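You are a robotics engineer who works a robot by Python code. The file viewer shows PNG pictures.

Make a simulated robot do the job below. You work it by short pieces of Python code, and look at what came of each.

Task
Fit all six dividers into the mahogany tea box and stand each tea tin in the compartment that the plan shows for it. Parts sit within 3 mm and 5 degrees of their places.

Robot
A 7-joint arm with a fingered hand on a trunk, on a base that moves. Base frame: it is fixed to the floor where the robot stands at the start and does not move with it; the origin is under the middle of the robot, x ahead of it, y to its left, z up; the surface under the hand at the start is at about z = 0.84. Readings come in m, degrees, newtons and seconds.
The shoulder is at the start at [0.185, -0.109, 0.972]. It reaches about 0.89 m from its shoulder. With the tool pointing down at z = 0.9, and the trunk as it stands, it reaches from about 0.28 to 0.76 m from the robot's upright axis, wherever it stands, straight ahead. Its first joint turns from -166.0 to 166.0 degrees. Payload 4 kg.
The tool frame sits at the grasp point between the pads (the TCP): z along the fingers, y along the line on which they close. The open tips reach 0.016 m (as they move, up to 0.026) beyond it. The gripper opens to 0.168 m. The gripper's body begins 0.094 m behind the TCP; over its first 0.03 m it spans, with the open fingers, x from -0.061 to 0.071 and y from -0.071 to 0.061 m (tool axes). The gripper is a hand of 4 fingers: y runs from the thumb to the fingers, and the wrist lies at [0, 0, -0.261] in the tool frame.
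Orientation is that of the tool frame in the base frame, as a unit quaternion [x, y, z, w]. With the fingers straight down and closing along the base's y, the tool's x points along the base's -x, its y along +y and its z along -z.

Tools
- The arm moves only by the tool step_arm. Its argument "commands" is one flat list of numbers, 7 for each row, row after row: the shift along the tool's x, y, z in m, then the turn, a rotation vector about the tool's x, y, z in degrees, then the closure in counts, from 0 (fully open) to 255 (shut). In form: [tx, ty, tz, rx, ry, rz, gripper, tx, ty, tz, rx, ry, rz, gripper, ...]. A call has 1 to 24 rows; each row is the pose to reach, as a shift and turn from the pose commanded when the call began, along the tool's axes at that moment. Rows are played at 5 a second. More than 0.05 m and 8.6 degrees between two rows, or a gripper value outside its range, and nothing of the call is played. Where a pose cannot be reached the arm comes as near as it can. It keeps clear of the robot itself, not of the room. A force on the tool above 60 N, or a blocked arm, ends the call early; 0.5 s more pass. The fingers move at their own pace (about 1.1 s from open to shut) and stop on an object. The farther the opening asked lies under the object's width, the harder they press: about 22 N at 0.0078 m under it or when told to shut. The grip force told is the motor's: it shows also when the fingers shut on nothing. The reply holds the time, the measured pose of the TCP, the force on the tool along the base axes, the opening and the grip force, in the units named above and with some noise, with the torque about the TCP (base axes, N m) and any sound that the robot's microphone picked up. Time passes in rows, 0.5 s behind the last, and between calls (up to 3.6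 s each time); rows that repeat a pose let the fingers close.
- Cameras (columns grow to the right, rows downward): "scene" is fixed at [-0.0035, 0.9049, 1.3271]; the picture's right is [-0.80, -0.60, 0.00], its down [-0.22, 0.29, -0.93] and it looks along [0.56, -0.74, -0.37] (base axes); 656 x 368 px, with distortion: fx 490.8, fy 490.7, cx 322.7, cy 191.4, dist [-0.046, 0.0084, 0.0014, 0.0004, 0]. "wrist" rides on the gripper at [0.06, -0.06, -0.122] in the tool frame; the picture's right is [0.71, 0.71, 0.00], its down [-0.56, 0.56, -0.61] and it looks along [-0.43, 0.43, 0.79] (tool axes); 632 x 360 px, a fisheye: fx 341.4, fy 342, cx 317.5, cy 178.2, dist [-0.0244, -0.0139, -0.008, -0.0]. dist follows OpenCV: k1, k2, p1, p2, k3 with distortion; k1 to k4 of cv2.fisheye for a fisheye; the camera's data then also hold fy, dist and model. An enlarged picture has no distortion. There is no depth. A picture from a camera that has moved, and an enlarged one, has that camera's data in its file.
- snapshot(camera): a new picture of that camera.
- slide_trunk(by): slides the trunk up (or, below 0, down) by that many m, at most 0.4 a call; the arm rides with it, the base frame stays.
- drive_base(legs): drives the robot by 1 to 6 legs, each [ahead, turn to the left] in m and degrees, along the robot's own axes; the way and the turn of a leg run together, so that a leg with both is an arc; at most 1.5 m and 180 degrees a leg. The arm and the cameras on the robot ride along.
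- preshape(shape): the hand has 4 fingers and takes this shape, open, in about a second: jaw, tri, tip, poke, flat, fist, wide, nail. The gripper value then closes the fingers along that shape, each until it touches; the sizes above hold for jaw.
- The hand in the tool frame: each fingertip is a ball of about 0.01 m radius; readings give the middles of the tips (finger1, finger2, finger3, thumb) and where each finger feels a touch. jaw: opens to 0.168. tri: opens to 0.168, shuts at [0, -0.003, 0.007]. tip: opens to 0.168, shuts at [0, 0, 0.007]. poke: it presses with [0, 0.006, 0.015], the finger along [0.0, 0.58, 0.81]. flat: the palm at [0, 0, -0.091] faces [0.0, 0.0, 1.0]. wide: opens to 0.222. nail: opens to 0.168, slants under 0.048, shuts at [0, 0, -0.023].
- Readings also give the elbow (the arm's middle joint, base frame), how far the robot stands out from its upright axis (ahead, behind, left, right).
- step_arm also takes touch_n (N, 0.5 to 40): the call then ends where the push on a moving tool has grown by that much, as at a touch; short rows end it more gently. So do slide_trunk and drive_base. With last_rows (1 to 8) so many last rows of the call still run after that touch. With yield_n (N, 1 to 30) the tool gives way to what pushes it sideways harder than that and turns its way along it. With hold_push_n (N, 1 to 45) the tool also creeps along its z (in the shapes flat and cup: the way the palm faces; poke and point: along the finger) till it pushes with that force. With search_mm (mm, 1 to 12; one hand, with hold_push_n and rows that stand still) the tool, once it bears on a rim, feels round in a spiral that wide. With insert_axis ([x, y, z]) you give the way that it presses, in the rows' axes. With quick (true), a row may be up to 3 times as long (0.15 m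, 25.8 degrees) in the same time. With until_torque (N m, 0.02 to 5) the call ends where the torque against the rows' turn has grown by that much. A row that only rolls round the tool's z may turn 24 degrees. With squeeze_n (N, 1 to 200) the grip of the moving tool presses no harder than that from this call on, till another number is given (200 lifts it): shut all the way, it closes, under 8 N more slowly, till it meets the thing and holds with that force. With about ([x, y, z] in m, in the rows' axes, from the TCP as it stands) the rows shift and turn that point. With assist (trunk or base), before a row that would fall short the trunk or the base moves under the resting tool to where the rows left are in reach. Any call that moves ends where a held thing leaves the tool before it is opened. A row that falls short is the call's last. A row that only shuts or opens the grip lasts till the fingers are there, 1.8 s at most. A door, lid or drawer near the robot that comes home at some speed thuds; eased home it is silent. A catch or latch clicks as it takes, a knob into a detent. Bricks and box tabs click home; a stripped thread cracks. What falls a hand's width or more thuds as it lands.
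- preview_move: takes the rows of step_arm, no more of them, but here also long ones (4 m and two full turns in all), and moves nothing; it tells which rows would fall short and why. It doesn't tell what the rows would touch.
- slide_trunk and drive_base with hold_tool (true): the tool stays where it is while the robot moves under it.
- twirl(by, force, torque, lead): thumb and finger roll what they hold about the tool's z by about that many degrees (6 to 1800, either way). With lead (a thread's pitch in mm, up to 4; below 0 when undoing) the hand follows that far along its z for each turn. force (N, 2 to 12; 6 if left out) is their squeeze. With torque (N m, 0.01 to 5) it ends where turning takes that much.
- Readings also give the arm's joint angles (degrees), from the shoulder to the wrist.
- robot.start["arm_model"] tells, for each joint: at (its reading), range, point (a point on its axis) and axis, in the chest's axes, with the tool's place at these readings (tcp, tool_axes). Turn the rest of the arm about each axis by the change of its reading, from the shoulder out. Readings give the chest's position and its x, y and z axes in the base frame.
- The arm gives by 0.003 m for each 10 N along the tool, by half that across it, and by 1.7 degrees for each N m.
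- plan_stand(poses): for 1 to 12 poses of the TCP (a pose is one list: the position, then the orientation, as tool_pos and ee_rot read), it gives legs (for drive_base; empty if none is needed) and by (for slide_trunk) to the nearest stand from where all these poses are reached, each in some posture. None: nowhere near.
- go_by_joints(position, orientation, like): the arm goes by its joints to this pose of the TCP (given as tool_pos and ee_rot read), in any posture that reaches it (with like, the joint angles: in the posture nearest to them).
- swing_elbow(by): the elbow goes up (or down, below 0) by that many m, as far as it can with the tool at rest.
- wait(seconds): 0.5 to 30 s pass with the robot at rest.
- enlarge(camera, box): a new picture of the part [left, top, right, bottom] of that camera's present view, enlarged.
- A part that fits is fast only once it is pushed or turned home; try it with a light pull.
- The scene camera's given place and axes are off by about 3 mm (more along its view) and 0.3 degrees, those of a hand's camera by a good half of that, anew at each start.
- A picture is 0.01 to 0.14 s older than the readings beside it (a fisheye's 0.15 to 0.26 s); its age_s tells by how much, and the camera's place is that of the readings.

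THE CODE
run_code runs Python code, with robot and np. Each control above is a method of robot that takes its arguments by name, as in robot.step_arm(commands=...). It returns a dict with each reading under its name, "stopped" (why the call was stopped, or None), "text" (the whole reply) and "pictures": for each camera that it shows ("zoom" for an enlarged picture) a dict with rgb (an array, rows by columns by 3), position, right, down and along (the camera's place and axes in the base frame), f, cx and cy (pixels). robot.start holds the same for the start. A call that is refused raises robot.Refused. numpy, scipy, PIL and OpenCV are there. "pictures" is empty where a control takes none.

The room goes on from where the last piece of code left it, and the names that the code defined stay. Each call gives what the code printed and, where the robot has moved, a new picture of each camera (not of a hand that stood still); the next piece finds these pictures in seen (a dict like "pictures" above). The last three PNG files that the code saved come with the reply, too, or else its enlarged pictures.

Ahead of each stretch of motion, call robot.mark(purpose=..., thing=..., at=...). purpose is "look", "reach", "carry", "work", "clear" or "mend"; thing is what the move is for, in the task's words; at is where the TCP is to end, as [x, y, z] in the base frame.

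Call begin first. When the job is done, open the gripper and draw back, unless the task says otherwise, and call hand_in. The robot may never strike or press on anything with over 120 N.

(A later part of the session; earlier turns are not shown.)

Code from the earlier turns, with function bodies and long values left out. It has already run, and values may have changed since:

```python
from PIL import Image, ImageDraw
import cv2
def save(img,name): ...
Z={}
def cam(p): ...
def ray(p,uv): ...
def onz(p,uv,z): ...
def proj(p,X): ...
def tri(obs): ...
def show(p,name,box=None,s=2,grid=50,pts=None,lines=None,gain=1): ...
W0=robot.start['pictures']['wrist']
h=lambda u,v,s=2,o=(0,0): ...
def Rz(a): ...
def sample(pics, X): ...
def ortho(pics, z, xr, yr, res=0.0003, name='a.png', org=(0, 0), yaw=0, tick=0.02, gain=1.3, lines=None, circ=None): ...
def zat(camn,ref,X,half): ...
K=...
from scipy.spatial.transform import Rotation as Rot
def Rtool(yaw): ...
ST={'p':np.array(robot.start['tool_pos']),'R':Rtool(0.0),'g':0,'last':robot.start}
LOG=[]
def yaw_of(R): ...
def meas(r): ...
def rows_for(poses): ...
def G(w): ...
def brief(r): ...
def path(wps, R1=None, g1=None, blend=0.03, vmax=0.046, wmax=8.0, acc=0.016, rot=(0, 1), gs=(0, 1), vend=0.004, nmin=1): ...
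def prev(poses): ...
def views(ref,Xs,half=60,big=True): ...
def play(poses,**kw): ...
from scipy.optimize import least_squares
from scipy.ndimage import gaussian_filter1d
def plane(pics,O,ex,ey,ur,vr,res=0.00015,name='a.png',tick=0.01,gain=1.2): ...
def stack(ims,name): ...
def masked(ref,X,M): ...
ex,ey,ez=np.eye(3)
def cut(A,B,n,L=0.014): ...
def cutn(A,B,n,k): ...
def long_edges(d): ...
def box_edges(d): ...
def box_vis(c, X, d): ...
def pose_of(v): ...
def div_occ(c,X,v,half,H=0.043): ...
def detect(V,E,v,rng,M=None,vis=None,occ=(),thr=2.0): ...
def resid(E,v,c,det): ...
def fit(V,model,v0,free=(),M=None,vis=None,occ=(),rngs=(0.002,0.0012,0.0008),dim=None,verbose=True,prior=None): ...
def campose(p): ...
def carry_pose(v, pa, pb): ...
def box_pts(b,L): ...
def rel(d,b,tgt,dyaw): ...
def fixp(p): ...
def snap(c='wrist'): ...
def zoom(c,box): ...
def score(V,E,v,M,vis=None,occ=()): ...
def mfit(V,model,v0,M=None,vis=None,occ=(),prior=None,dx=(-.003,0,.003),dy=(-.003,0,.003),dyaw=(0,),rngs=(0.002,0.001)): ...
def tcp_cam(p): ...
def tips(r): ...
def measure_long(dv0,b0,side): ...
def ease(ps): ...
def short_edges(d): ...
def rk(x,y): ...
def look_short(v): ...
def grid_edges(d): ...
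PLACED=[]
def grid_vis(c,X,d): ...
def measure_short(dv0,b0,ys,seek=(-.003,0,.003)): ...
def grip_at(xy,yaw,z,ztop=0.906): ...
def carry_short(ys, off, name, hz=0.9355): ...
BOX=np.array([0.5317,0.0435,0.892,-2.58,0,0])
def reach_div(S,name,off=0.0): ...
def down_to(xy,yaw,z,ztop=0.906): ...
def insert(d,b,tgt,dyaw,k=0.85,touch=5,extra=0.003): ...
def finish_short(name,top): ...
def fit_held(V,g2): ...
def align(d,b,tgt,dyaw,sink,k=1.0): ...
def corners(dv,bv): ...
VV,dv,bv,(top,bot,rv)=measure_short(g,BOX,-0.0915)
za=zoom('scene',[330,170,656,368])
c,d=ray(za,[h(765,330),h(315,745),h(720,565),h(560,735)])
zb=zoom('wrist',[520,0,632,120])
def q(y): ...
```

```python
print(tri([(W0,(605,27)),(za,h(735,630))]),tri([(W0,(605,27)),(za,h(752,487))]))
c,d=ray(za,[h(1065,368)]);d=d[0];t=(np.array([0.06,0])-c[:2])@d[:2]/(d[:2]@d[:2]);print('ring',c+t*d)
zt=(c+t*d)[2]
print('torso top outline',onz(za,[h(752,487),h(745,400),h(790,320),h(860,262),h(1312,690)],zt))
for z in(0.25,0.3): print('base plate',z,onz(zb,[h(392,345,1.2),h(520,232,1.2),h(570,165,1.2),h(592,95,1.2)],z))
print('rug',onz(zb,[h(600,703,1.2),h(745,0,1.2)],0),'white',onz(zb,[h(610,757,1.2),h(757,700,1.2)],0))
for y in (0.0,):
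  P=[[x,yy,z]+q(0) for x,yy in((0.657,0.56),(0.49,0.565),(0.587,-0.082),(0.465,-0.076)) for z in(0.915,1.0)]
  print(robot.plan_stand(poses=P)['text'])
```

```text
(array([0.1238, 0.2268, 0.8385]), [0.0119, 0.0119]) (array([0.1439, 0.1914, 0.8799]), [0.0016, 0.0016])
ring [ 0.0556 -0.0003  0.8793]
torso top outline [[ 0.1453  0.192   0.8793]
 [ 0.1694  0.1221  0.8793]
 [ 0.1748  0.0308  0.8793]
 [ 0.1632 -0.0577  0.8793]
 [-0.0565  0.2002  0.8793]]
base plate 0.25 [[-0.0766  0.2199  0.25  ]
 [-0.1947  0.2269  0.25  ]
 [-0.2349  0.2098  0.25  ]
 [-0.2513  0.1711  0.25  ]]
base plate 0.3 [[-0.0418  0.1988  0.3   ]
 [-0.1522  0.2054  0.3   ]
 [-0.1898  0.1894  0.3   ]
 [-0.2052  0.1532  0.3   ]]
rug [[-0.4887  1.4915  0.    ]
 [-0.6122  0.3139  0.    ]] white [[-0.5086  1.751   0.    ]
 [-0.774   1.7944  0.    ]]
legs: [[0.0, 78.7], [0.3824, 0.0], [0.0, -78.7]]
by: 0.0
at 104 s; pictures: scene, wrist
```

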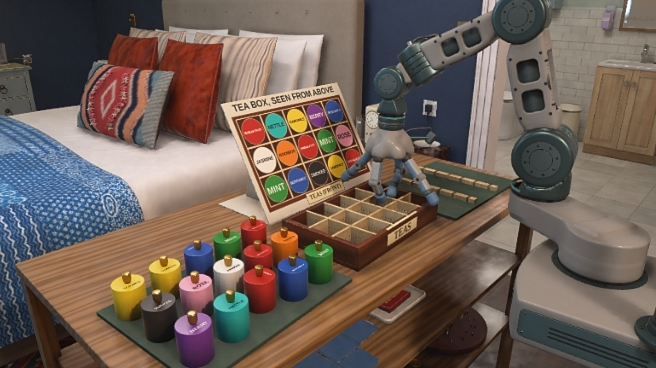

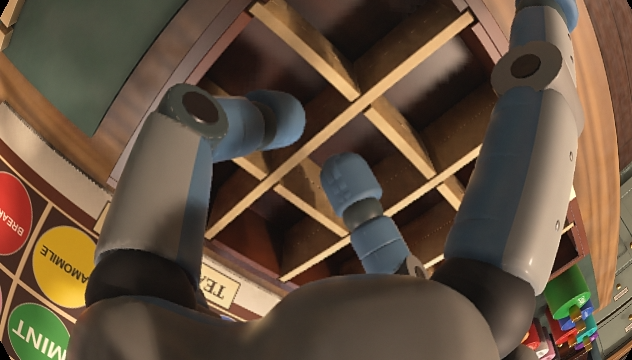

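```python
robot.mark(purpose='clear',thing='last short divider',at=[0.46,-0.03,1.04])
p0=ST['p'].copy()
r=play(path([(p0[0],p0[1],0.96),(0.46,-0.03,1.04)],Rtool(0.0),blend=0.03))
robot.mark(purpose='reach',thing='tea tins',at=[0.49,0.26,1.04])
r=robot.drive_base(legs=[[-0.10,84],[0.292,0],[0.10,-84]]);print(r['text'])
ST['last']=r
```

```text
t 105.3 pos [ 0.4602 -0.0287  1.0406] yaw -0.00 tilt [ 0.   -0.23] F [-1.0, 0.6, -0.4] T [0.0, -0.02, 0.03] w 0.018 gf 0.1 stop: None
   | joints allow a turn about the tool's z of: [280.0, -100.0]
time: 114.5
tool_pos: [0.4881, 0.2684, 1.0415]
ee_rot: [-0.007, 1.0, 0.0, 0.0]
contact_force: [0.3, -0.2, 0.4]
ft_torque: [0.0, -0.04, -0.01]
grip_width: 0.018
grip_force: 0.1
shape: tip
fingertips: [[0.124, 0.0005, -0.0136], [-0.0005, 0.0186, 0.0061], [-0.1228, -0.0006, -0.0118], [0.0005, -0.0189, 0.0065]]
joint angles: [31.7, -44.6, -12.7, 112.7, 0.2, 80.0, -77.2]
elbow: [0.2096, 0.1991, 1.3125]
trunk travel left (down, up): [-0.536, 0.054]
robot x, y, heading: [0.024, 0.2895, 0.9]
stands out: [0.597, 0.255, 0.267, 0.267]
chest position: [0.0275, 0.2884, 1.0522]
chest axes: [[0.9999, 0.015, 0.0003], [-0.015, 0.9999, -0.0001], [-0.0003, 0.0001, 1.0]]
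at 114 s; pictures: scene, wrist
```

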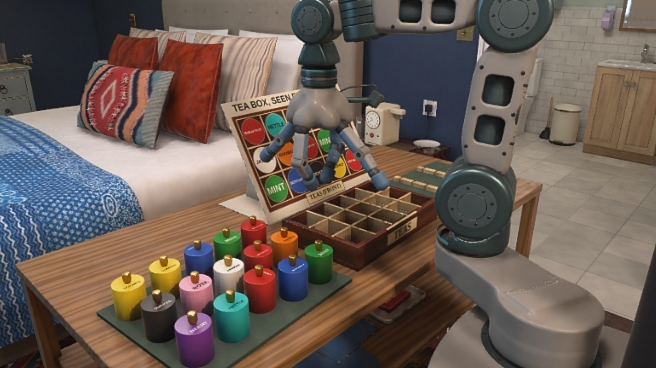

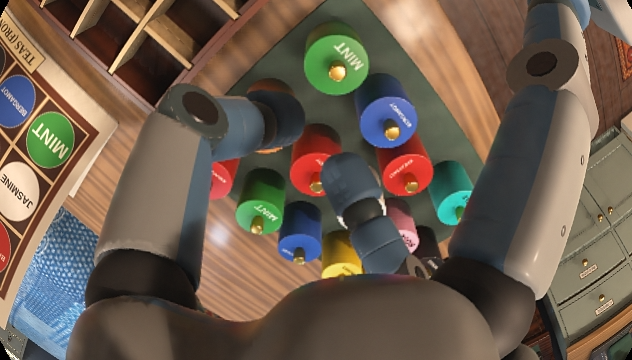

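```python
r=robot.preshape(shape='jaw');brief(r);tips(r);ST['last']=r
ST['p']=np.array(r['tool_pos']);ST['R']=Rtool(0.86);ST['g']=0
W=snap();tp,Rt=tcp_cam(W);print(tp,yaw_of(Rt))
TIN={k:onz(Z[p],h(u,v),0.92)[:2] for k,(p,u,v) in K.items()}
VT=views(W,[(*TIN[k],0.905) for k in TIN],45)
VB=views(W,box_pts(BOX,[(0.09,0.15,0),(0.03,0.15,0),(-0.03,0.15,0),(0.09,0.09,0),(0.03,0.09,0),(0.09,0.03,0)]),60)
ortho(VT,0.903,(0.43,0.70),(0.23,0.61),res=0.0003)
prev([((0.657,0.56,1.01),Rtool(0),0),((0.657,0.56,0.915),Rtool(0),0),((0.657,0.56,1.01),Rtool(0),0),((0.587,-0.082,1.01),Rtool(0),0),((0.587,-0.082,0.92),Rtool(0),0),((0.465,0.167,0.92),Rtool(0),0),((0.479,0.283,0.915),Rtool(0),0)])
```

```text
t 115.4 pos [0.4883 0.2687 1.0413] yaw 0.80 tilt [-0.11 -0.  ] F [0.2, -0.1, 0.5] T [-0.03, 0.0, -0.01] w 0.1681 gf 0.0 stop: None
   tips [[0.0946, -0.0002, 0.0059], [-0.0001, 0.0906, 0.0085], [-0.0948, 0.0002, 0.0068], [0.0005, -0.093, 0.0074]]
[0.4876 0.2675 1.0416] 0.8675368915607342
7 every row is in reach
fingertips at the last pose, as now bent (base frame): [[0.384, 0.282, 0.908], [0.479, 0.373, 0.906], [0.573, 0.281, 0.907], [0.478, 0.189, 0.907]]
at 115 s; pictures: scene, wrist, a.png
```

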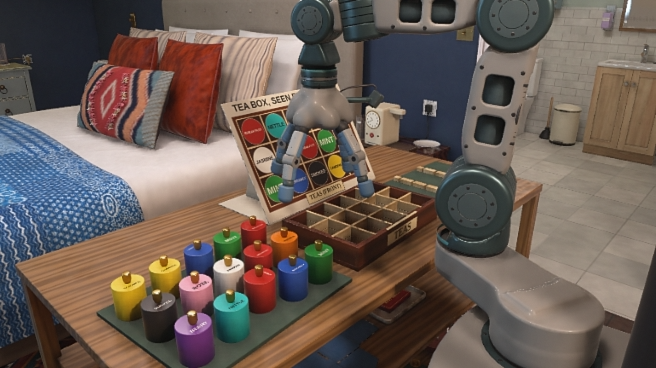

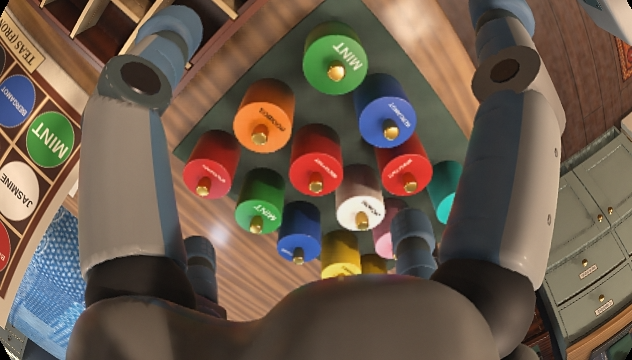

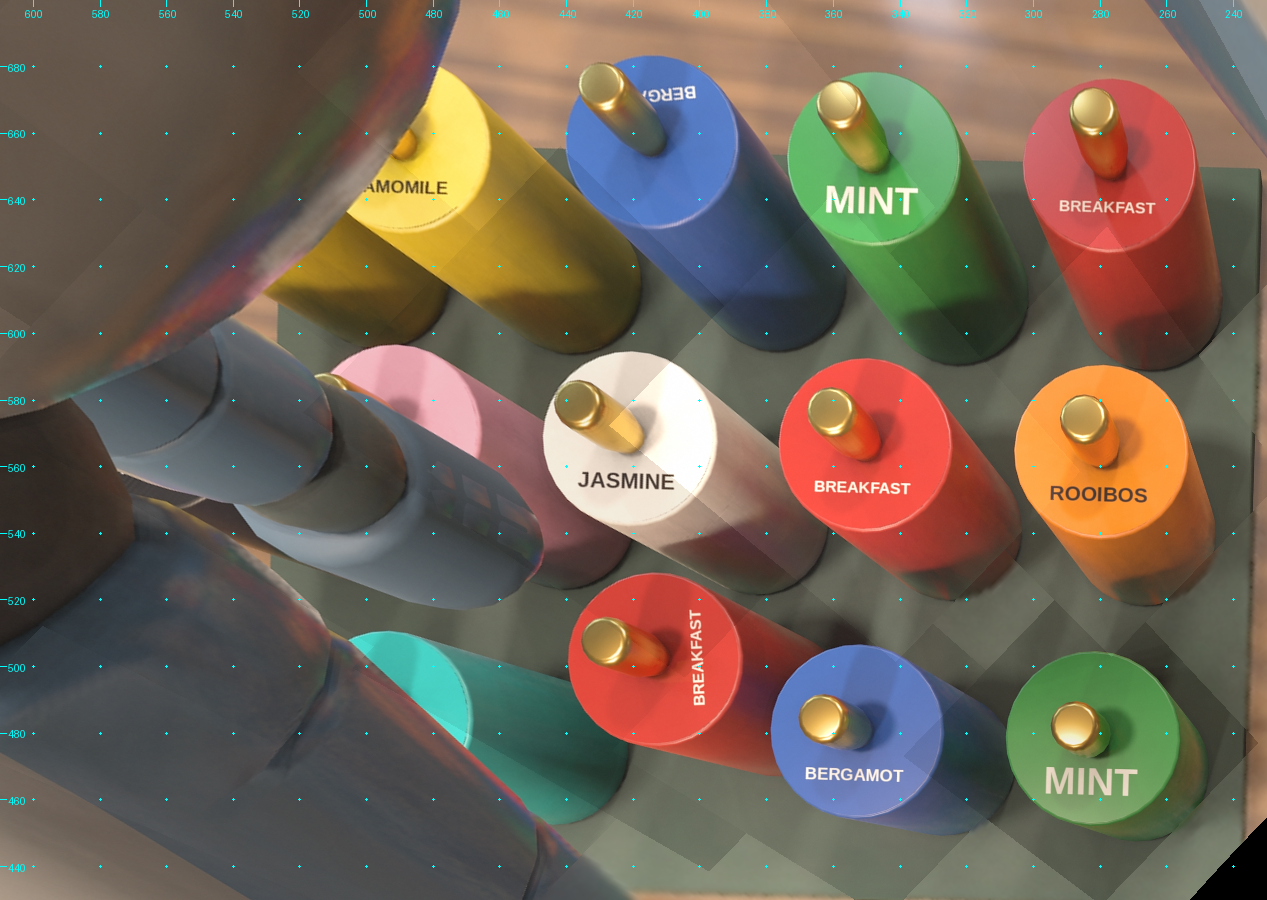

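```python
def circ_pts(V,c0,z,R,rng=0.003,M=None,angs=np.arange(0,360,6),thr=2.5):
    offs=np.linspace(-rng,rng,61);out=[]
    a=np.radians(np.asarray(angs,float));aa=a[:,None]+np.radians(np.linspace(-2,2,5))[None,:]
    P=np.stack([c0[0]+(R+offs)[None,None,:]*np.cos(aa)[...,None],c0[1]+(R+offs)[None,None,:]*np.sin(aa)[...,None],np.full(aa.shape+(61,),z)],-1)
    todo=np.where(~masked(V[0],P[:,2,30],M))[0]
    for p in sorted(V,key=lambda q:-q['f']):
        if not len(todo): break
        S=sample([p],P[todo]);ins=(S.sum(-1)>0).all((1,2))
        for j in np.where(ins)[0]:
            g=np.linalg.norm(gaussian_filter1d(np.sqrt(S[j]).mean(0)*16,0.00022/(offs[1]-offs[0]),axis=0,order=1),axis=-1)*0.00055/(offs[1]-offs[0])
            k=np.argmax(g*(1-.3*(offs/rng)**2))
            if 2<k<58 and g[k]>thr: out.append(P[todo[j],2,k,:2])
        todo=todo[~ins]
    return np.array(out)
def circ(V,c0,z,R=0.0258,freeR=True,M=None,angs=np.arange(0,360,6),rngs=(0.004,0.0015)):
    x=np.r_[c0[:2],R];rs=np.random.RandomState(0)
    for rng in rngs:
        P=circ_pts(V,x[:2],z,x[2],rng,M,angs)
        if len(P)<6: return None
        f=lambda y:(np.hypot(*(P-y[:2]).T)-(y[2] if freeR else R))*1e3
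        cand=[x+np.r_[rs.uniform(-rng,rng,2),0] for _ in range(400)]+[x]
        x=max(cand,key=lambda y:np.exp(-(f(y)/0.4)**2).sum())
        s=least_squares(f,x,loss='cauchy',f_scale=0.2,x_scale=1e-3);x=s.x
        if not freeR: x[2]=R
    return x,int((abs(f(x))<0.3).sum()),len(P)
guess={'fMINT':(.4785,.282),'fBERGAMOT':(.4805,.353),'fBREAKFAST':(.502,.4135),'mROOIBOS':(.5645,.2795),'mBREAKFAST':(.5665,.3505),'mJASMINE':(.5685,.421),'bBREAKFAST':(.6505,.277),'bMINT':(.6525,.348),'bBERGAMOT':(.6575,.4145),'bCAMOMILE1':(.656,.489),'mROSE':(.5705,.4915),'fNETTLE':(.4845,.494)}
cw=cam(VT[0])[0];LID={}
for k,g in guess.items():
    x,n,N=circ(VT,g,0.903);LID[k]=x
    a0=np.degrees(np.arctan2(*(cw[:2]-x[:2])[::-1]))
    b=circ(VT,x,0.8475,R=0.026,angs=a0+np.arange(-70,71,4),freeR=False,rngs=(0.005,0.002))
    zt=cw[2]-(cw[2]-0.903)*np.linalg.norm(b[0][:2]-cw[:2])/np.linalg.norm(x[:2]-cw[:2]) if b else 0
    print(k,x,n,N,'foot',b,'lid z %.4f'%zt,'scene',TIN[k])
PLACED=[-.0915,-.0305,.0305,.0915]
def full_edges(d):
    E=box_edges(d);p,t=d['p'],d['t']
    for s in(-1,1):
        for i in range(-2,3):
            for x in(t/2,-t/2): E+=cutn((s*p/2+x,i*p-p/2+.006,0),(s*p/2+x,i*p+p/2-.006,0),ex,3)
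    for c in PLACED:
        for i in(-1,0,1):
            for y in(t/2,-t/2): E+=cutn((i*p-p/2+.005,c+y,0),(i*p+p/2-.005,c+y,0),ey,3)
    return E
bn=mfit(VB,full_edges,BOX,vis=grid_vis,prior=[0,0,0,0,3,3])
```

```text
fMINT [0.4789 0.2823 0.0259] 58 60 foot (array([0.4781, 0.2815, 0.026 ]), 29, 36) lid z 0.9061 scene [0.4766 0.2823]
fBERGAMOT [0.4808 0.353  0.0259] 52 60 foot (array([0.4802, 0.352 , 0.026 ]), 19, 36) lid z 0.9049 scene [0.4788 0.3516]
fBREAKFAST [0.5023 0.4137 0.026 ] 52 60 foot (array([0.5039, 0.4149, 0.026 ]), 10, 24) lid z 0.9011 scene [0.5008 0.4108]
mROOIBOS [0.5646 0.2797 0.0261] 53 60 foot (array([0.5638, 0.279 , 0.026 ]), 25, 36) lid z 0.9048 scene [0.5611 0.2798]
mBREAKFAST [0.5666 0.3506 0.026 ] 57 60 foot (array([0.566 , 0.3498, 0.026 ]), 23, 36) lid z 0.9043 scene [0.5635 0.3493]
mJASMINE [0.5686 0.4211 0.0261] 58 60 foot (array([0.5678, 0.4207, 0.026 ]), 24, 35) lid z 0.9038 scene [0.5659 0.4185]
bBREAKFAST [0.6505 0.2773 0.0259] 50 60 foot (array([0.6489, 0.2766, 0.026 ]), 20, 36) lid z 0.9049 scene [0.6451 0.2783]
bMINT [0.6524 0.348  0.026 ] 51 60 foot (array([0.651 , 0.3465, 0.026 ]), 24, 36) lid z 0.9049 scene [0.6477 0.3474]
bBERGAMOT [0.6575 0.4145 0.026 ] 54 59 foot (array([0.656 , 0.4125, 0.026 ]), 21, 36) lid z 0.9050 scene [0.6534 0.4122]
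bCAMOMILE1 [0.6564 0.4893 0.0261] 35 46 foot (array([0.6551, 0.4868, 0.026 ]), 23, 36) lid z 0.9050 scene [0.652  0.4864]
mROSE [0.5706 0.4919 0.0261] 32 48 foot (array([0.5696, 0.4911, 0.026 ]), 13, 30) lid z 0.9040 scene [0.5673 0.4888]
fNETTLE [0.4854 0.4942 0.0254] 24 45 foot (array([0.4852, 0.4922, 0.026 ]), 16, 24) lid z 0.9048 scene [0.4833 0.4906]
fit [ 0.5312  0.0432  0.893  -2.5598 -0.0246  0.0584] n 102 inl 97 mad 0.046 sd [0.08 0.04 0.14 0.03 0.03 0.05] {}
at 115 s; pictures: none, as the robot has not moved
```

```python
BOX=np.array([0.5312,0.0432,0.892,-2.58,0,0])
good=[k for k in LID if k!='fNETTLE']
POS={k:cw[:2]+(LID[k][:2]-cw[:2])*(cw[2]-0.905)/(cw[2]-0.903) for k in good}
A=np.array([[*TIN[k],1] for k in good]);B=np.array([POS[k] for k in good]);Maff=np.linalg.lstsq(A,B,rcond=None)[0]
print('res',((A@Maff-B)*1e3).round(1).T)
for k in TIN:
    if k not in POS: POS[k]=np.r_[TIN[k],1]@Maff
for k in POS: print(k,POS[k])
def cell(row,col): return box_pts(BOX,[({'b':1,'m':0,'f':-1}[row]*0.061,0.122-0.061*col,0)])[0][:2]
q=POS['fMINT']
robot.mark(purpose='reach',thing='mint tin',at=[q[0],q[1],0.922])
r=play(ease(path([(q[0],q[1],0.985),(q[0],q[1],0.945)],Rtool(-1.7),G(0.038),gs=(0,0.25),vmax=0.02,rot=(0,.7))),squeeze_n=15);tips(r)
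W=snap();tp,Rt=tcp_cam(W);print(tp)
V=views(W,[(q[0],q[1],0.905),(q[0]-.02,q[1]-.02,0.88)],70)
print(circ(V,q,0.904))
ortho(V,0.904,(q[0]-.05,q[0]+.05),(q[1]-.05,q[1]+.05),res=0.00016,tick=0.01,circ=[(q[0],q[1],0.0258)])
```

```text
res [[-0.2 -0.1  0.4  0.1  0.1  0.4 -0.4  0.1  0.5 -0.2 -0.7]
 [ 0.3  0.1 -0.4 -0.1 -0.2 -0.2  0.3 -0.  -0.5  0.3  0.5]]
fMINT [0.4785 0.2818]
fBERGAMOT [0.4804 0.3519]
fBREAKFAST [0.5017 0.4122]
mROOIBOS [0.5635 0.2792]
mBREAKFAST [0.5656 0.3495]
mJASMINE [0.5675 0.4195]
bBREAKFAST [0.6488 0.2768]
bMINT [0.6507 0.3469]
bBERGAMOT [0.6557 0.4129]
bCAMOMILE1 [0.6546 0.4871]
mROSE [0.5695 0.4897]
bCAMOMILE2 [0.6566 0.5577]
mSMOKED [0.5711 0.5604]
fNETTLE [0.4841 0.4924]
fBERRY [0.4857 0.563 ]
t 117.5 pos [0.477  0.2791 0.9436] yaw -1.72 tilt [-0.23  0.12] F [-0.2, 0.7, -0.2] T [-0.01, -0.01, 0.02] w 0.0404 gf 3.7 stop: None
   | joints allow a turn about the tool's z of: [270.0, -100.0]
   tips [[0.0315, 0.0004, 0.0072], [0.0004, 0.0302, 0.0066], [-0.0318, 0.0001, 0.0071], [0.0002, -0.0301, 0.0066]]
[0.4769 0.2803 0.9445]
(array([0.478 , 0.2824, 0.0255]), 41, 56)
at 117 s; pictures: scene, wrist, a.png
```

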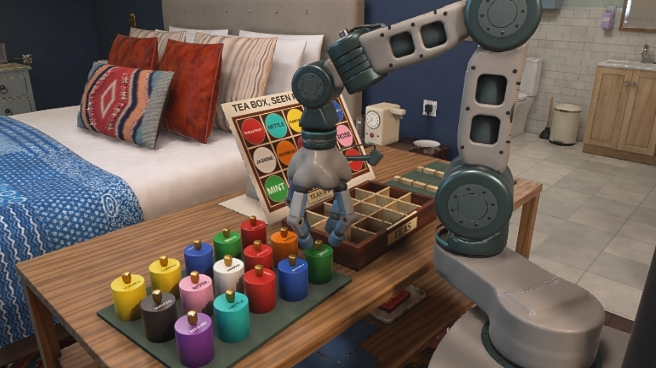

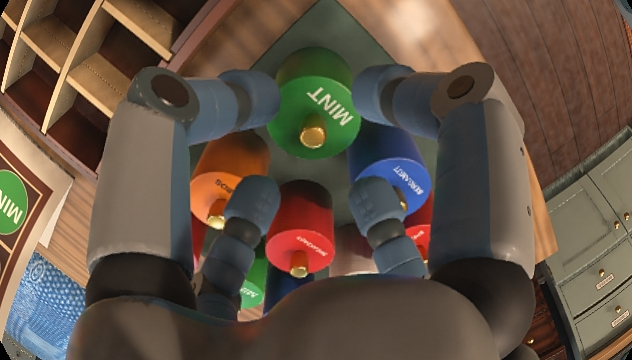

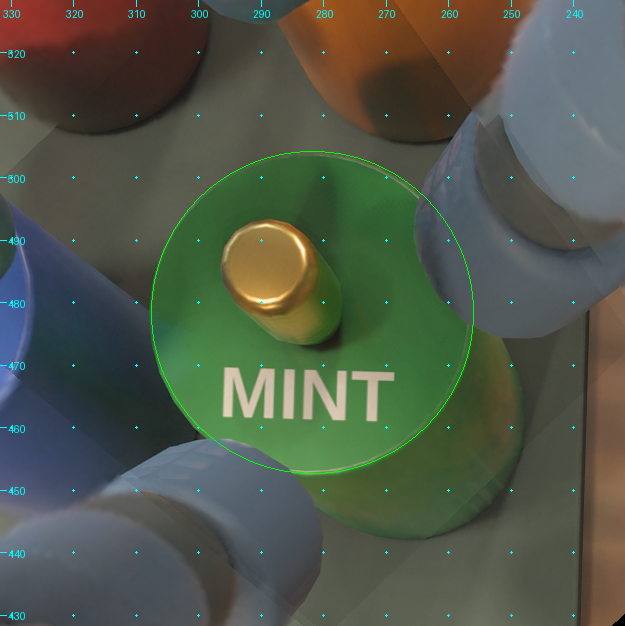

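```python
ST['p']=ST['p']+[-0.0013,-0.0018,-0.0007]
q=np.array([0.4783,0.2821])
r=play(path([(q[0],q[1],0.935),(q[0],q[1],0.9225)],vmax=0.012,acc=0.008));tips(r)
r=play([(ST['p'],ST['R'],255)]);tips(r)
W=snap();tp,Rt=tcp_cam(W);print(tp)
show(zoom('wrist',[230,40,410,220]),'a.png',s=1.2,grid=0)
```

```text
t 118.6 pos [0.4781 0.2821 0.9221] yaw -1.72 tilt [-0.23  0.  ] F [-0.5, -0.9, -0.7] T [0.01, -0.01, 0.0] w 0.0381 gf 0.1 stop: None
   | joints allow a turn about the tool's z of: [270.0, -100.0]
   tips [[0.0285, 0.0006, 0.0074], [-0.0001, 0.0287, 0.0065], [-0.0285, 0.0007, 0.0072], [-0.0007, -0.0296, 0.0074]]
t 119.5 pos [0.4782 0.2826 0.9226] yaw -1.72 tilt [-0.11  0.  ] F [0.0, -1.1, 1.6] T [0.0, 0.02, 0.01] w 0.0282 gf 9.9 stop: None
   | mean force: [-0.38, 0.29, 1.86]
   | touch: [[0.0254, -0.001, 0.0184], -, [-0.0262, -0.0007, 0.0183], -]
   | joints allow a turn about the tool's z of: [270.0, -100.0]
   tips [[0.0252, 0.0, 0.0088], [0.0001, 0.0196, 0.0049], [-0.0253, 0.0003, 0.007], [-0.0002, -0.0193, 0.0049]]
[0.4783 0.2823 0.9237]
at 120 s; pictures: scene, wrist, a.png
```

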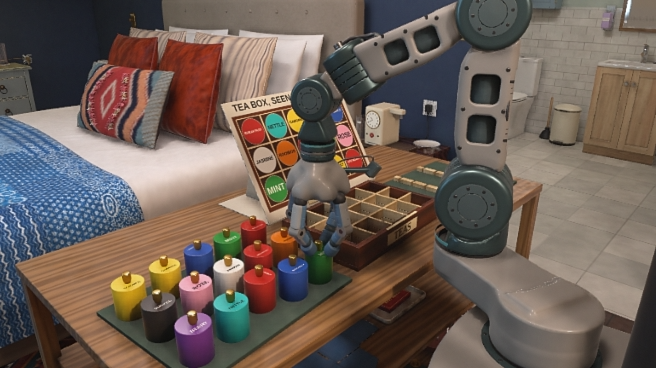

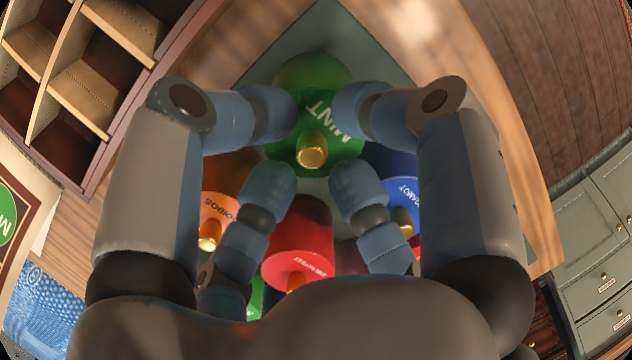

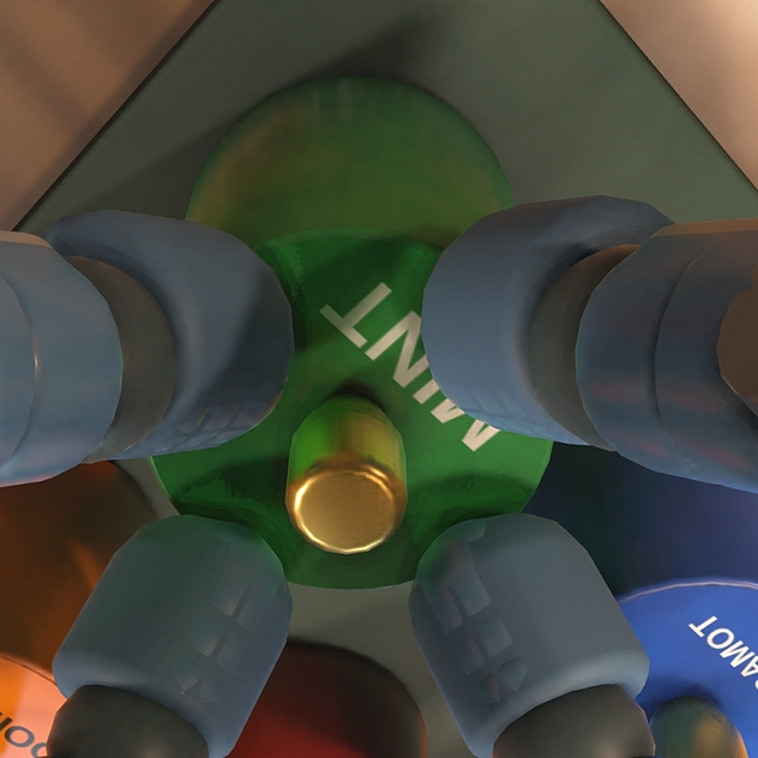

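```python
p1=ST['p']+[0,0,0.0025]
r=play([(p1,ST['R'],255)]*4);tips(r)
show(zoom('wrist',[230,40,410,220]),'a.png',s=1.2,grid=0)
zs=zoom('scene',[285,220,355,290]);show(zs,'b.png',s=1.5,grid=0,gain=1.2)
```

```text
t 120.5 pos [0.4793 0.2837 0.9247] yaw -1.72 tilt [-0.23  0.12] F [0.7, -0.6, -0.6] T [0.0, 0.03, 0.01] w 0.0269 gf 14.6 stop: None
   | mean force: [-0.25, -0.33, -0.63]
   | touch: [[0.0256, -0.0011, 0.0179], [0.0002, 0.0059, 0.0018], [-0.0251, -0.0004, 0.0178], [-0.0004, -0.008, 0.0029]]
   | joints allow a turn about the tool's z of: [270.0, -100.0]
   tips [[0.0245, 0.0002, 0.0072], [0.0, 0.0136, 0.002], [-0.0253, 0.0003, 0.007], [-0.0003, -0.0148, 0.003]]
at 121 s; pictures: scene, wrist, a.png, b.png
```

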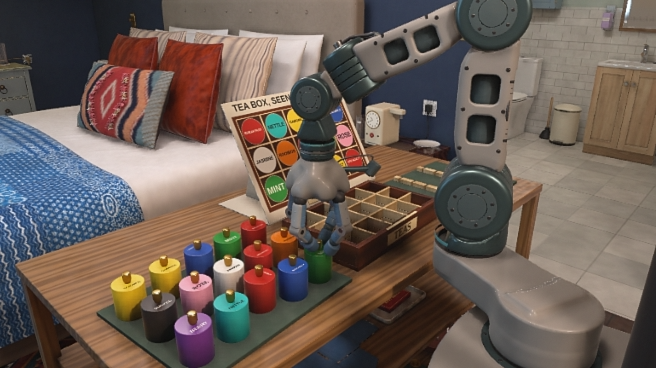

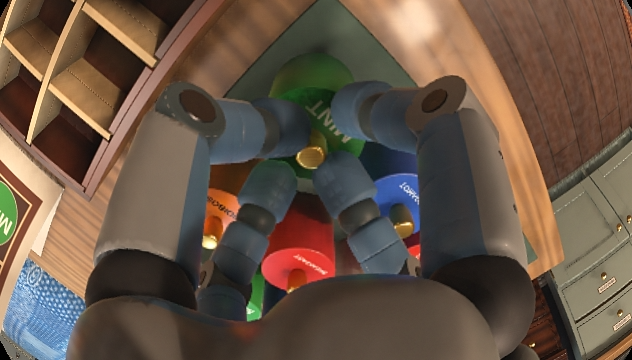

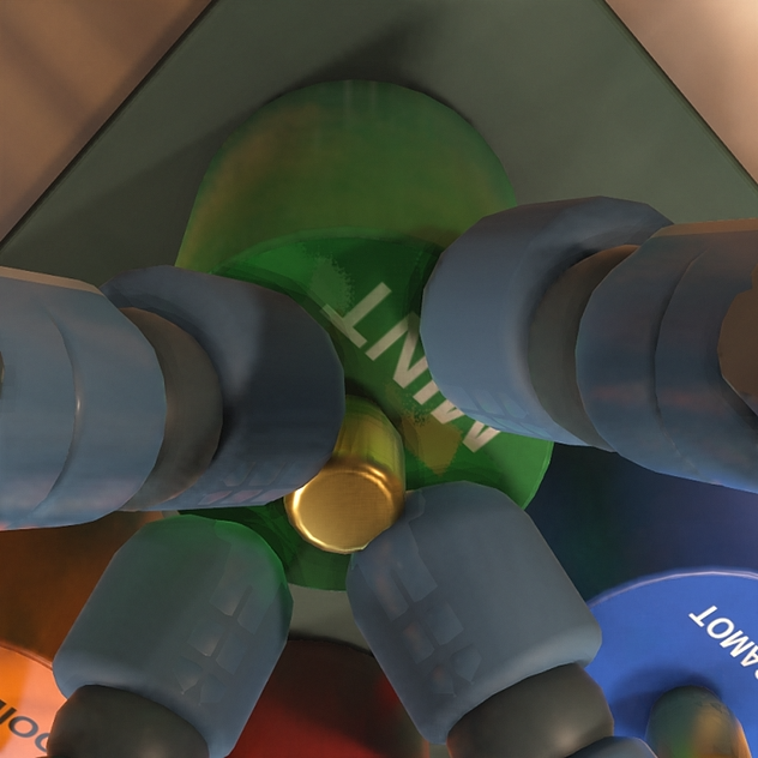

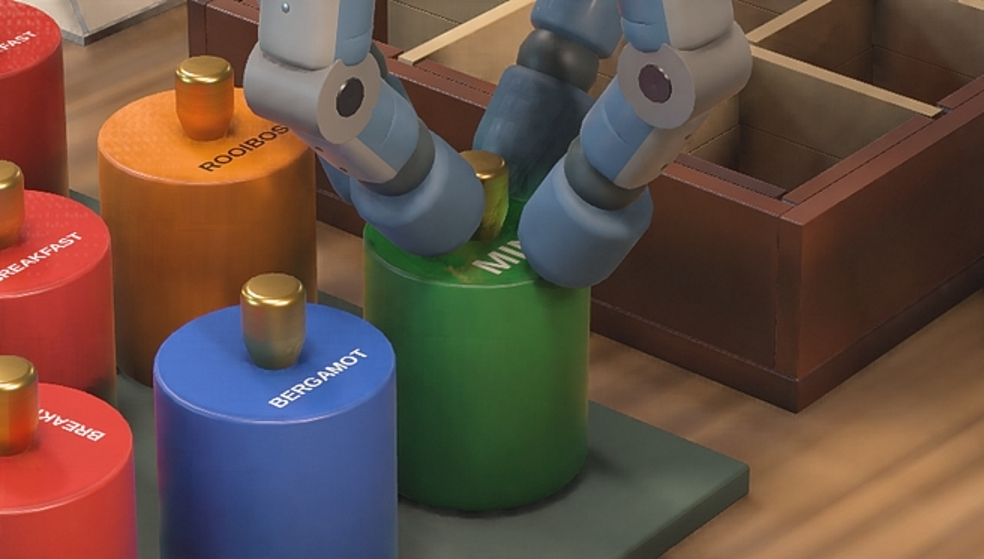

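```python
def hand_mask(r,W):
    # capsules round the four fingers, drawn into the wrist picture, and the palm
    M=np.zeros((760,1032),np.uint8);tp,Rt=tcp_cam(W)
    cv2.fillPoly(M,[np.array([(40,500),(65,360),(85,310),(150,298),(250,322),(290,290),(380,273),(440,282),(490,330),(560,360),(600,500)])+200],1)
    for t in np.array(r['fingertips']):
        u=np.r_[t[:2],0];rad=np.linalg.norm(u);u/=rad
        kn=t+u*0.037+[0,0,-0.040];ba=u*0.045+[0,0,-0.11]
        for a,b,rr in((t+u*0.003-[0,0,.002],kn,0.0135),(kn,ba,0.015)):
            for f in np.linspace(0,1,12):
                X=tp+Rt@(a+(b-a)*f);dist=np.linalg.norm(X-cam(W)[0]);uv=proj(W,X)[0]
                cv2.circle(M,(int(uv[0])+200,int(uv[1])+200),int(341*np.arcsin(min(rr/dist,.9))),1,-1)
    return M
def cyl_occ(c,X,q,z0,z1):
    hit=np.zeros(len(X),bool)
    for z in np.linspace(z0,z1,8):
        t=(z-c[2])/(X[:,2]-c[2]);Q=c+(X-c)*t[:,None];hit|=(t<1)&(np.hypot(*(Q[:,:2]-q).T)<0.028)
    return hit
FILLED=[]
def measure_tin(row,col,pic=True,zl=0.018):
    W=snap();tp,Rt=tcp_cam(W);M=hand_mask(ST['last'],W);c=cam(W)[0];q=cell(row,col)
    V=views(W,[tp+[0,0,-zl],tp+[-.02,-.02,-.075]]+[np.r_[q+d,0.892] for d in([.05,-.05],[-.05,.04],[-.04,-.04],[.03,-.1],[.07,.05])],60)
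    occ=[lambda c,X:cyl_occ(c,X,tp[:2],tp[2]-0.076,tp[2]-0.017)]+[(lambda c,X,k=k:cyl_occ(c,X,cell(*k),0.88,0.91)) for k in FILLED]
    try: b=mfit(V,full_edges,BOX,M=M,vis=grid_vis,occ=occ,prior=[0,0,0.1,3,3,3],dx=(-.002,0,.002),dy=(-.002,0,.002))
    except Exception as e: b=BOX.copy();print('no box fit')
    qc=box_pts(b,[({'b':1,'m':0,'f':-1}[row]*0.061,0.122-0.061*col,0)])[0]
    a0=np.degrees(np.arctan2(*(c[:2]-tp[:2])[::-1]))
    lid=circ(V,tp,tp[2]-zl,R=0.0258,freeR=False,M=M,angs=np.arange(0,360,4))
    ft=circ(V,tp,tp[2]-zl-0.0565,R=0.0257,freeR=False,M=M,angs=a0+np.arange(-70,71,3))
    print('tcp-cell',((tp[:2]-qc[:2])*1e3).round(1),'lid-cell',((lid[0][:2]-qc[:2])*1e3).round(1),lid[1:],'foot-cell',((ft[0][:2]-qc[:2])*1e3).round(1),ft[1:],'gap %.1f'%((tp[2]-zl-0.0565-qc[2])*1e3))
    if pic:
        z=tp[2]-zl-0.0565
        i1=ortho(V,z,(q[0]-.06,q[0]+.06),(q[1]-.06,q[1]+.06),res=0.00022,name=None,circ=[(*ft[0][:2],0.0257)],tick=0.01)
        i2=ortho(V,tp[2]-zl,(q[0]-.06,q[0]+.06),(q[1]-.06,q[1]+.06),res=0.00022,name=None,circ=[(*lid[0][:2],0.0258)],tick=0.01)
        im=Image.new('RGB',(i1.width*2,i1.height));im.paste(i1,(0,0));im.paste(i2,(i1.width,0));im.save('a.png')
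    return ft[0][:2]-qc[:2],lid[0][:2]-qc[:2]
q=cell('f',0);p0=ST['p'].copy()
robot.mark(purpose='carry',thing='mint tin',at=[q[0],q[1],0.925])
r=play(ease(path([(p0[0],p0[1],0.992),(q[0],q[1]+0.0008,0.987),(q[0],q[1]+0.0008,0.973)],Rtool(-2.58),blend=[0.018,0.012],acc=0.012)));tips(r)
ef,el=measure_tin('f',0)
```

```text
t 122.6 pos [0.4768 0.1697 0.9732] yaw -2.52 tilt [0.12 0.11] F [0.0, -0.4, -0.3] T [0.01, 0.01, -0.02] w 0.0268 gf 15.3 stop: None
   | touch: [[0.0256, -0.0015, 0.0175], [0.0001, 0.0061, 0.0022], [-0.0258, -0.0016, 0.0182], [-0.0004, -0.0082, 0.0026]]
   | joints allow a turn about the tool's z of: [290.0, -90.0]
   tips [[0.0245, 0.0002, 0.0072], [0.0, 0.0136, 0.002], [-0.0253, 0.0003, 0.007], [-0.0003, -0.0148, 0.003]]
fit [ 0.5303  0.0426  0.8932 -2.5899 -0.0177  0.6076] n 102 inl 105 mad 0.015 sd [0.06 0.03 0.11 0.02 0.03 0.03] {}
tcp-cell [1.3 1.6] lid-cell [1.1 1.4] (14, 24) foot-cell [0.6 2.3] (47, 47) gap 6.1
at 123 s; pictures: scene, wrist, a.png
```

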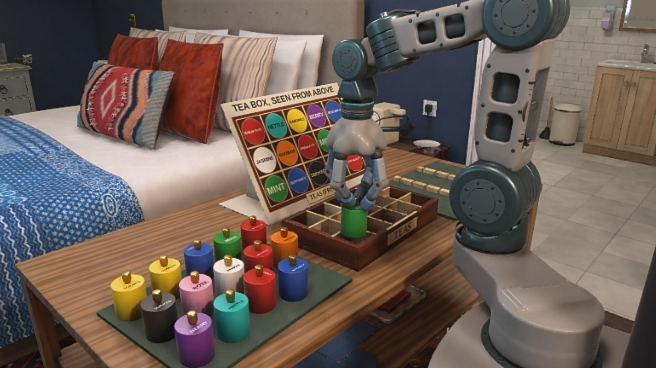

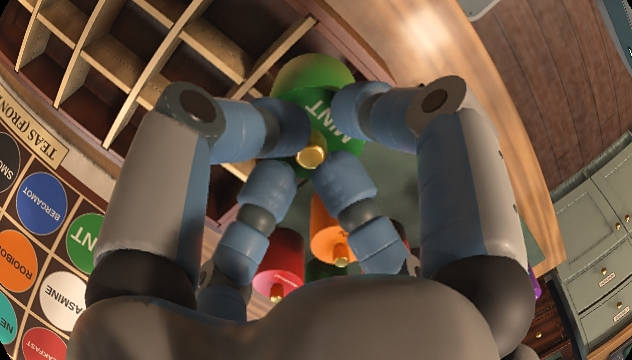

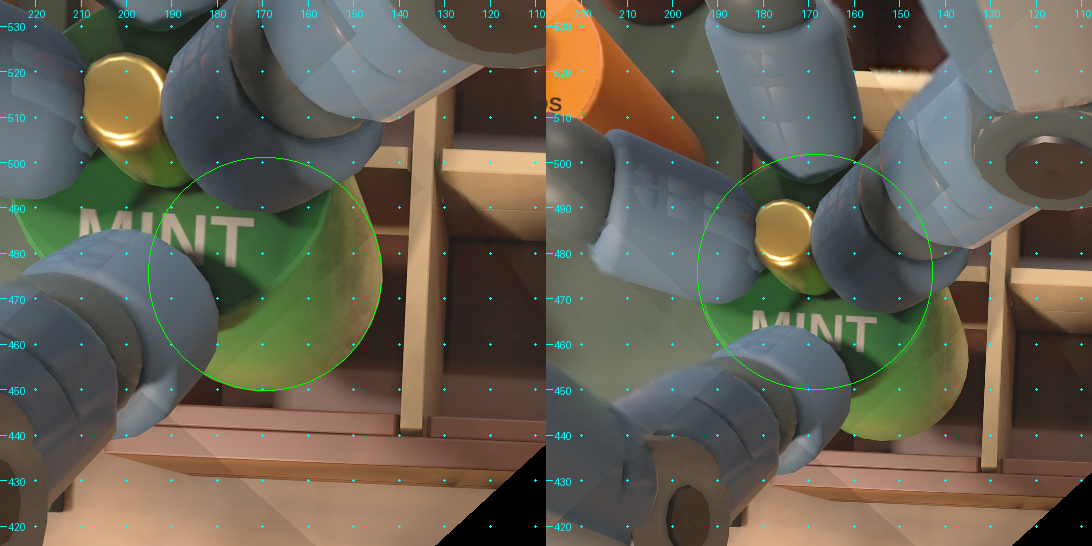

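```python
def lower(e,zend,touch=3):
    p1=ST['p'].copy();p1[:2]-=e;z0=p1[2]
    zs=[z0-0.001,z0-0.004,z0-0.008];zs+=list(np.linspace(zs[-1],zend,int(np.ceil((zs[-1]-zend)/0.005))+1)[1:])
    return play([((p1[0],p1[1],z),ST['R'],255) for z in zs],touch_n=touch)
r=lower(0.7*ef+0.3*el,0.922);tips(r);print(ST['p'])
zs=zoom('scene',[290,170,410,260]);show(zs,'b.png',s=1.3,grid=0,gain=1.2)
```

```text
t 125.8 pos [0.4753 0.1663 0.9259] yaw -2.52 tilt [0. 0.] F [0.0, -0.7, -0.8] T [-0.02, 0.0, 0.02] w 0.0268 gf 15.2 stop: stopped in row 12: the force on the tool changed by as much as was asked; the commanded pose now lies on the row's line, as far along as the tool got
   | touch: [[0.0268, -0.0007, 0.0179], [0.0001, 0.0062, 0.0021], [-0.0266, -0.0008, 0.0171], [0.0002, -0.0074, 0.0025]]
   | joints allow a turn about the tool's z of: [290.0, -90.0]
   | stopped in row 12: the force on the tool changed by as much as was asked; the commanded pose now lies on the row's line, as far along as the tool got
   tips [[0.0245, 0.0002, 0.0072], [0.0, 0.0136, 0.002], [-0.0253, 0.0003, 0.007], [-0.0003, -0.0148, 0.003]]
[0.475  0.1666 0.9259]
at 126 s; pictures: scene, wrist, b.png
```

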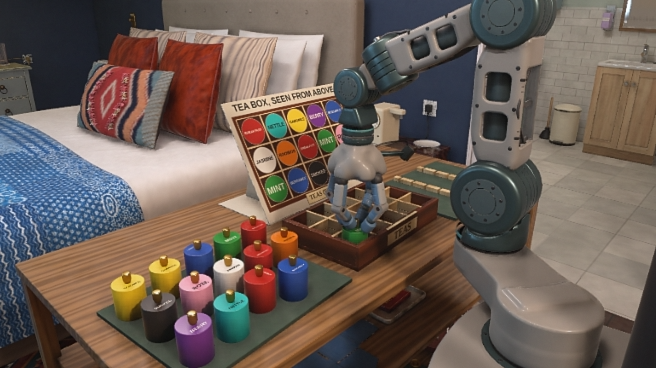

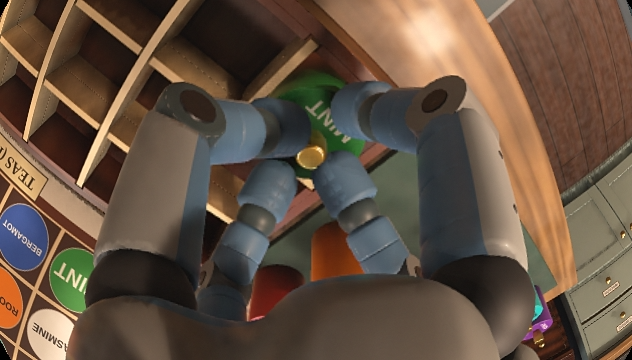

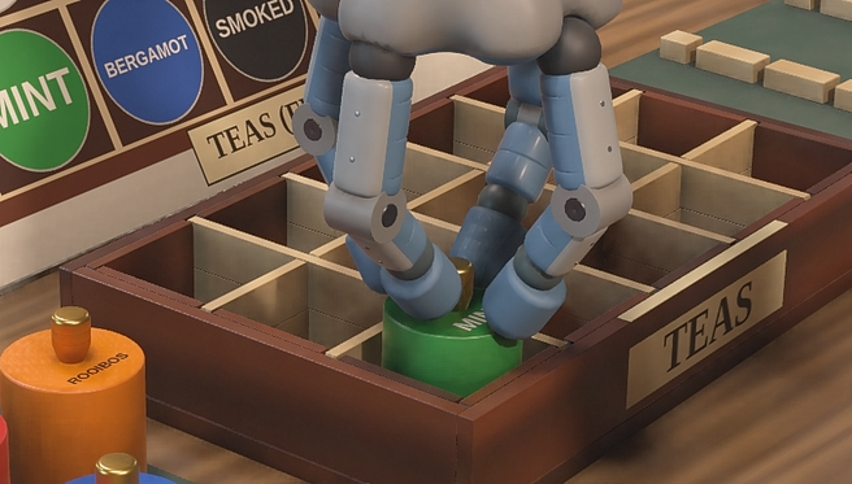

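```python
FILLED.append(('f',0));del POS['fMINT']
LAST=['mint tin']
def rebase(k=0.5):
    tp,Rt=tcp_cam(snap());res=(tp+np.array(ST['last']['tool_pos']))/2-ST['p'];ST['p']=ST['p']+k*res;print('   residual',(res*1e3).round(1))
def playall(ps,**kw):
    if len(ps)>24: play(ps[:-24],**kw);ps=ps[-24:]
    return play(ps,**kw)
def let_go():
    robot.mark(purpose='clear',thing=LAST[0],at=list(ST['p']+[0,0,0.04]))
    return play([(ST['p'],ST['R'],G(0.027))])
def pick(key,name,yaw=-1.7,z=0.9242):
    q=POS[key];p0=ST['p'].copy()
    robot.mark(purpose='reach',thing=name,at=[q[0],q[1],z])
    ps=path([(p0[0],p0[1],0.972),(q[0],q[1],0.972),(q[0],q[1],z)],Rtool(yaw),blend=[0.025,0.025],rot=(.1,.85),wmax=8.3,vend=0.002)
    a,b=ps[-2],ps[-1];ps=ps[:-1]+[(b[0]-0.15*(b[0]-a[0]),b[1],b[2]),b]
    r=playall(ps);assert not r['stopped'];rebase()
    r=play([(ST['p'],ST['R'],255)]);tips(r)
    return r
def segd(a,b,p):
    d=b-a;t=np.clip((p-a)@d/(d@d),0,1);return np.linalg.norm(a+t*d-p)
def carry(key,name,row,col,yaw=-2.58):
    q=cell(row,col);p0=ST['p'].copy();del POS[key];LAST[0]=name
    others=list(POS.values())+[cell(*k) for k in FILLED];dm=min([segd(p0[:2],q,o) for o in others]+[1])
    zc,bl=(1.014,0.024) if dm<0.06 else (0.996,0.018)
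    robot.mark(purpose='carry',thing=name,at=[q[0],q[1],0.927])
    r=playall(ease(path([(p0[0],p0[1],zc),(q[0],q[1],zc),(q[0],q[1],0.976)],Rtool(yaw),blend=[bl,bl],rot=(.15,.9),acc=0.014,wmax=8.3)));tips(r)
    assert not r['stopped'];rebase()
let_go()
r=pick('mROOIBOS','rooibos tin')
show(zoom('wrist',[230,40,410,220]),'a.png',s=1.0,grid=0)
```

```text
t 126.5 pos [0.4754 0.1664 0.9259] yaw -2.52 tilt [-0.12 -0.11] F [0.4, 1.0, 0.9] T [-0.03, -0.05, 0.03] w 0.0268 gf 0.0 stop: None
   | mean force: [-0.02, -0.12, -0.15]
   | touch: [[0.0259, -0.0005, 0.0183], -, [-0.0262, -0.0014, 0.0179], [0.0024, -0.0232, 0.0173]]
   | joints allow a turn about the tool's z of: [290.0, -90.0]
t 128.6 pos [0.5645 0.2799 0.9239] yaw -1.95 tilt [-0.11  0.  ] F [0.3, -0.6, 0.8] T [0.01, 0.0, 0.05] w 0.0277 gf 0.1 stop: None
   | touch: [[0.0283, 0.0072, 0.0034], -, -, -]
   | joints allow a turn about the tool's z of: [270.0, -100.0]
   residual [ 1.   0.1 -0. ]
t 130.3 pos [0.5655 0.279  0.9246] yaw -1.95 tilt [-0.12 -0.11] F [-0.6, 0.2, 2.4] T [-0.02, 0.06, -0.02] w 0.0002 gf 15.3 stop: None
   | mean force: [-0.06, -0.13, 0.91]
   | joints allow a turn about the tool's z of: [270.0, -100.0]
   tips [[0.0108, 0.0001, 0.008], [-0.0004, 0.0097, 0.0088], [-0.0114, 0.0003, 0.0083], [-0.0003, -0.0096, 0.0084]]
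at 130 s; pictures: scene, wrist, a.png
```

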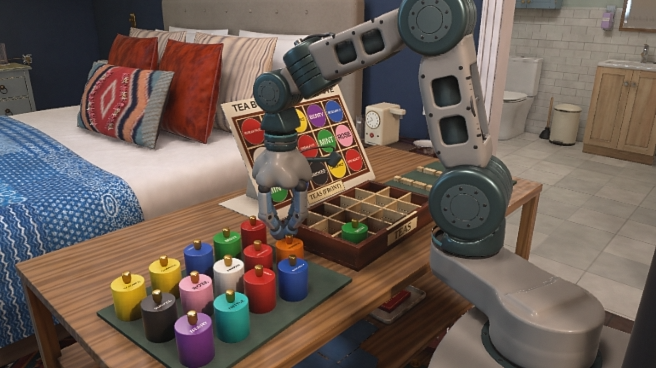

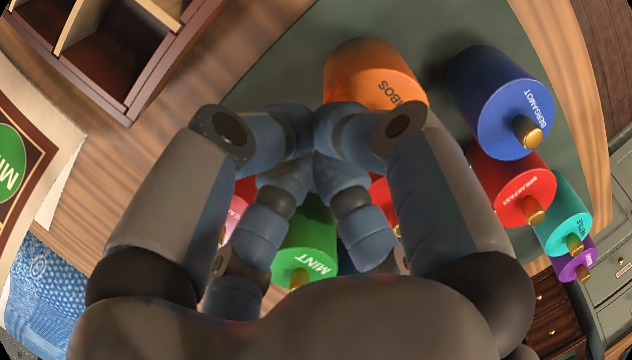

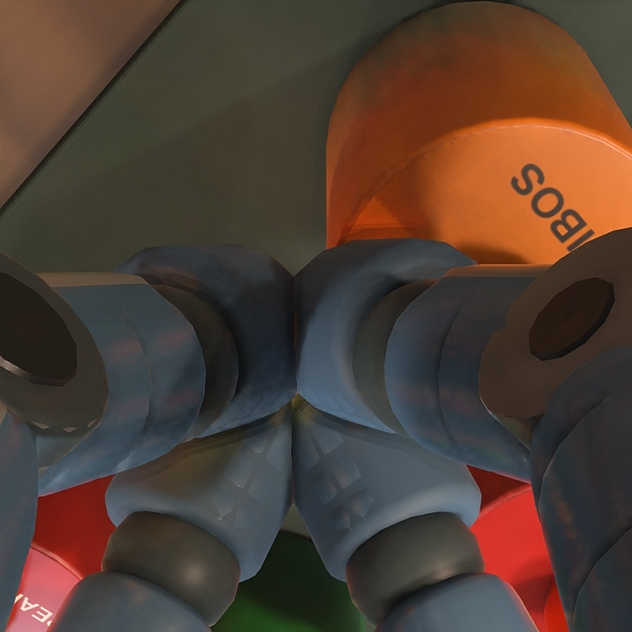

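```python
for p,R,r in LOG[-3:]: print(p,r['tool_pos'],r['joint angles'],r['fingertips'])
sv=dict(ST);ST['p']=LOG[-3][0].copy();ST['R']=LOG[-3][1];q=POS['mROOIBOS'];p0=ST['p']
for x in path([(p0[0],p0[1],0.972),(q[0],q[1],0.972),(q[0],q[1],0.9242)],Rtool(-1.7),blend=[0.025,0.025],rot=(.1,.85),wmax=8.3,vend=0.002): print(x[0])
ST.update(sv)
zs=zoom('scene',[200,190,380,310]);show(zs,'b.png',s=1.8,grid=0,gain=1.2)
W=snap();V=views(W,[(0.54,0.29,0.9),(0.48,0.35,0.9),(0.5,0.41,0.9),(0.65,0.35,0.9)],70)
ortho(V,0.904,(0.44,0.70),(0.23,0.47),res=0.0003,circ=[(*POS[k],0.0258) for k in POS])
```

```text
[0.475  0.1666 0.9259] [0.4754, 0.1664, 0.9259] [43.7, -40.7, -5.8, 129.8, -0.1, 56.0, -89.6] [[0.0245, 0.0002, 0.0072], [-0.0007, 0.0207, 0.0058], [-0.0253, 0.0003, 0.007], [-0.0003, -0.022, 0.0065]]
[0.5635 0.2792 0.9242] [0.5645, 0.2799, 0.9239] [28.1, -38.5, 8.5, 113.4, 0.0, 58.0, -76.7] [[0.0228, -0.0007, 0.0072], [0.0002, 0.0221, 0.006], [-0.0226, -0.0006, 0.0071], [0.0, -0.0235, 0.0071]]
[0.564  0.2792 0.9242] [0.5655, 0.279, 0.9246] [28.1, -38.5, 8.4, 113.5, 0.0, 58.1, -76.7] [[0.0108, 0.0001, 0.008], [-0.0004, 0.0097, 0.0088], [-0.0114, 0.0003, 0.0083], [-0.0003, -0.0096, 0.0084]]
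[0.475  0.1666 0.9376]
[0.4769 0.1691 0.9617]
[0.4976 0.1954 0.972 ]
[0.523  0.2277 0.972 ]
[0.5484 0.26   0.972 ]
[0.5632 0.2788 0.9533]
[0.5635 0.2792 0.9324]
[0.5635 0.2792 0.9242]
at 130 s; pictures: b.png, a.png
```

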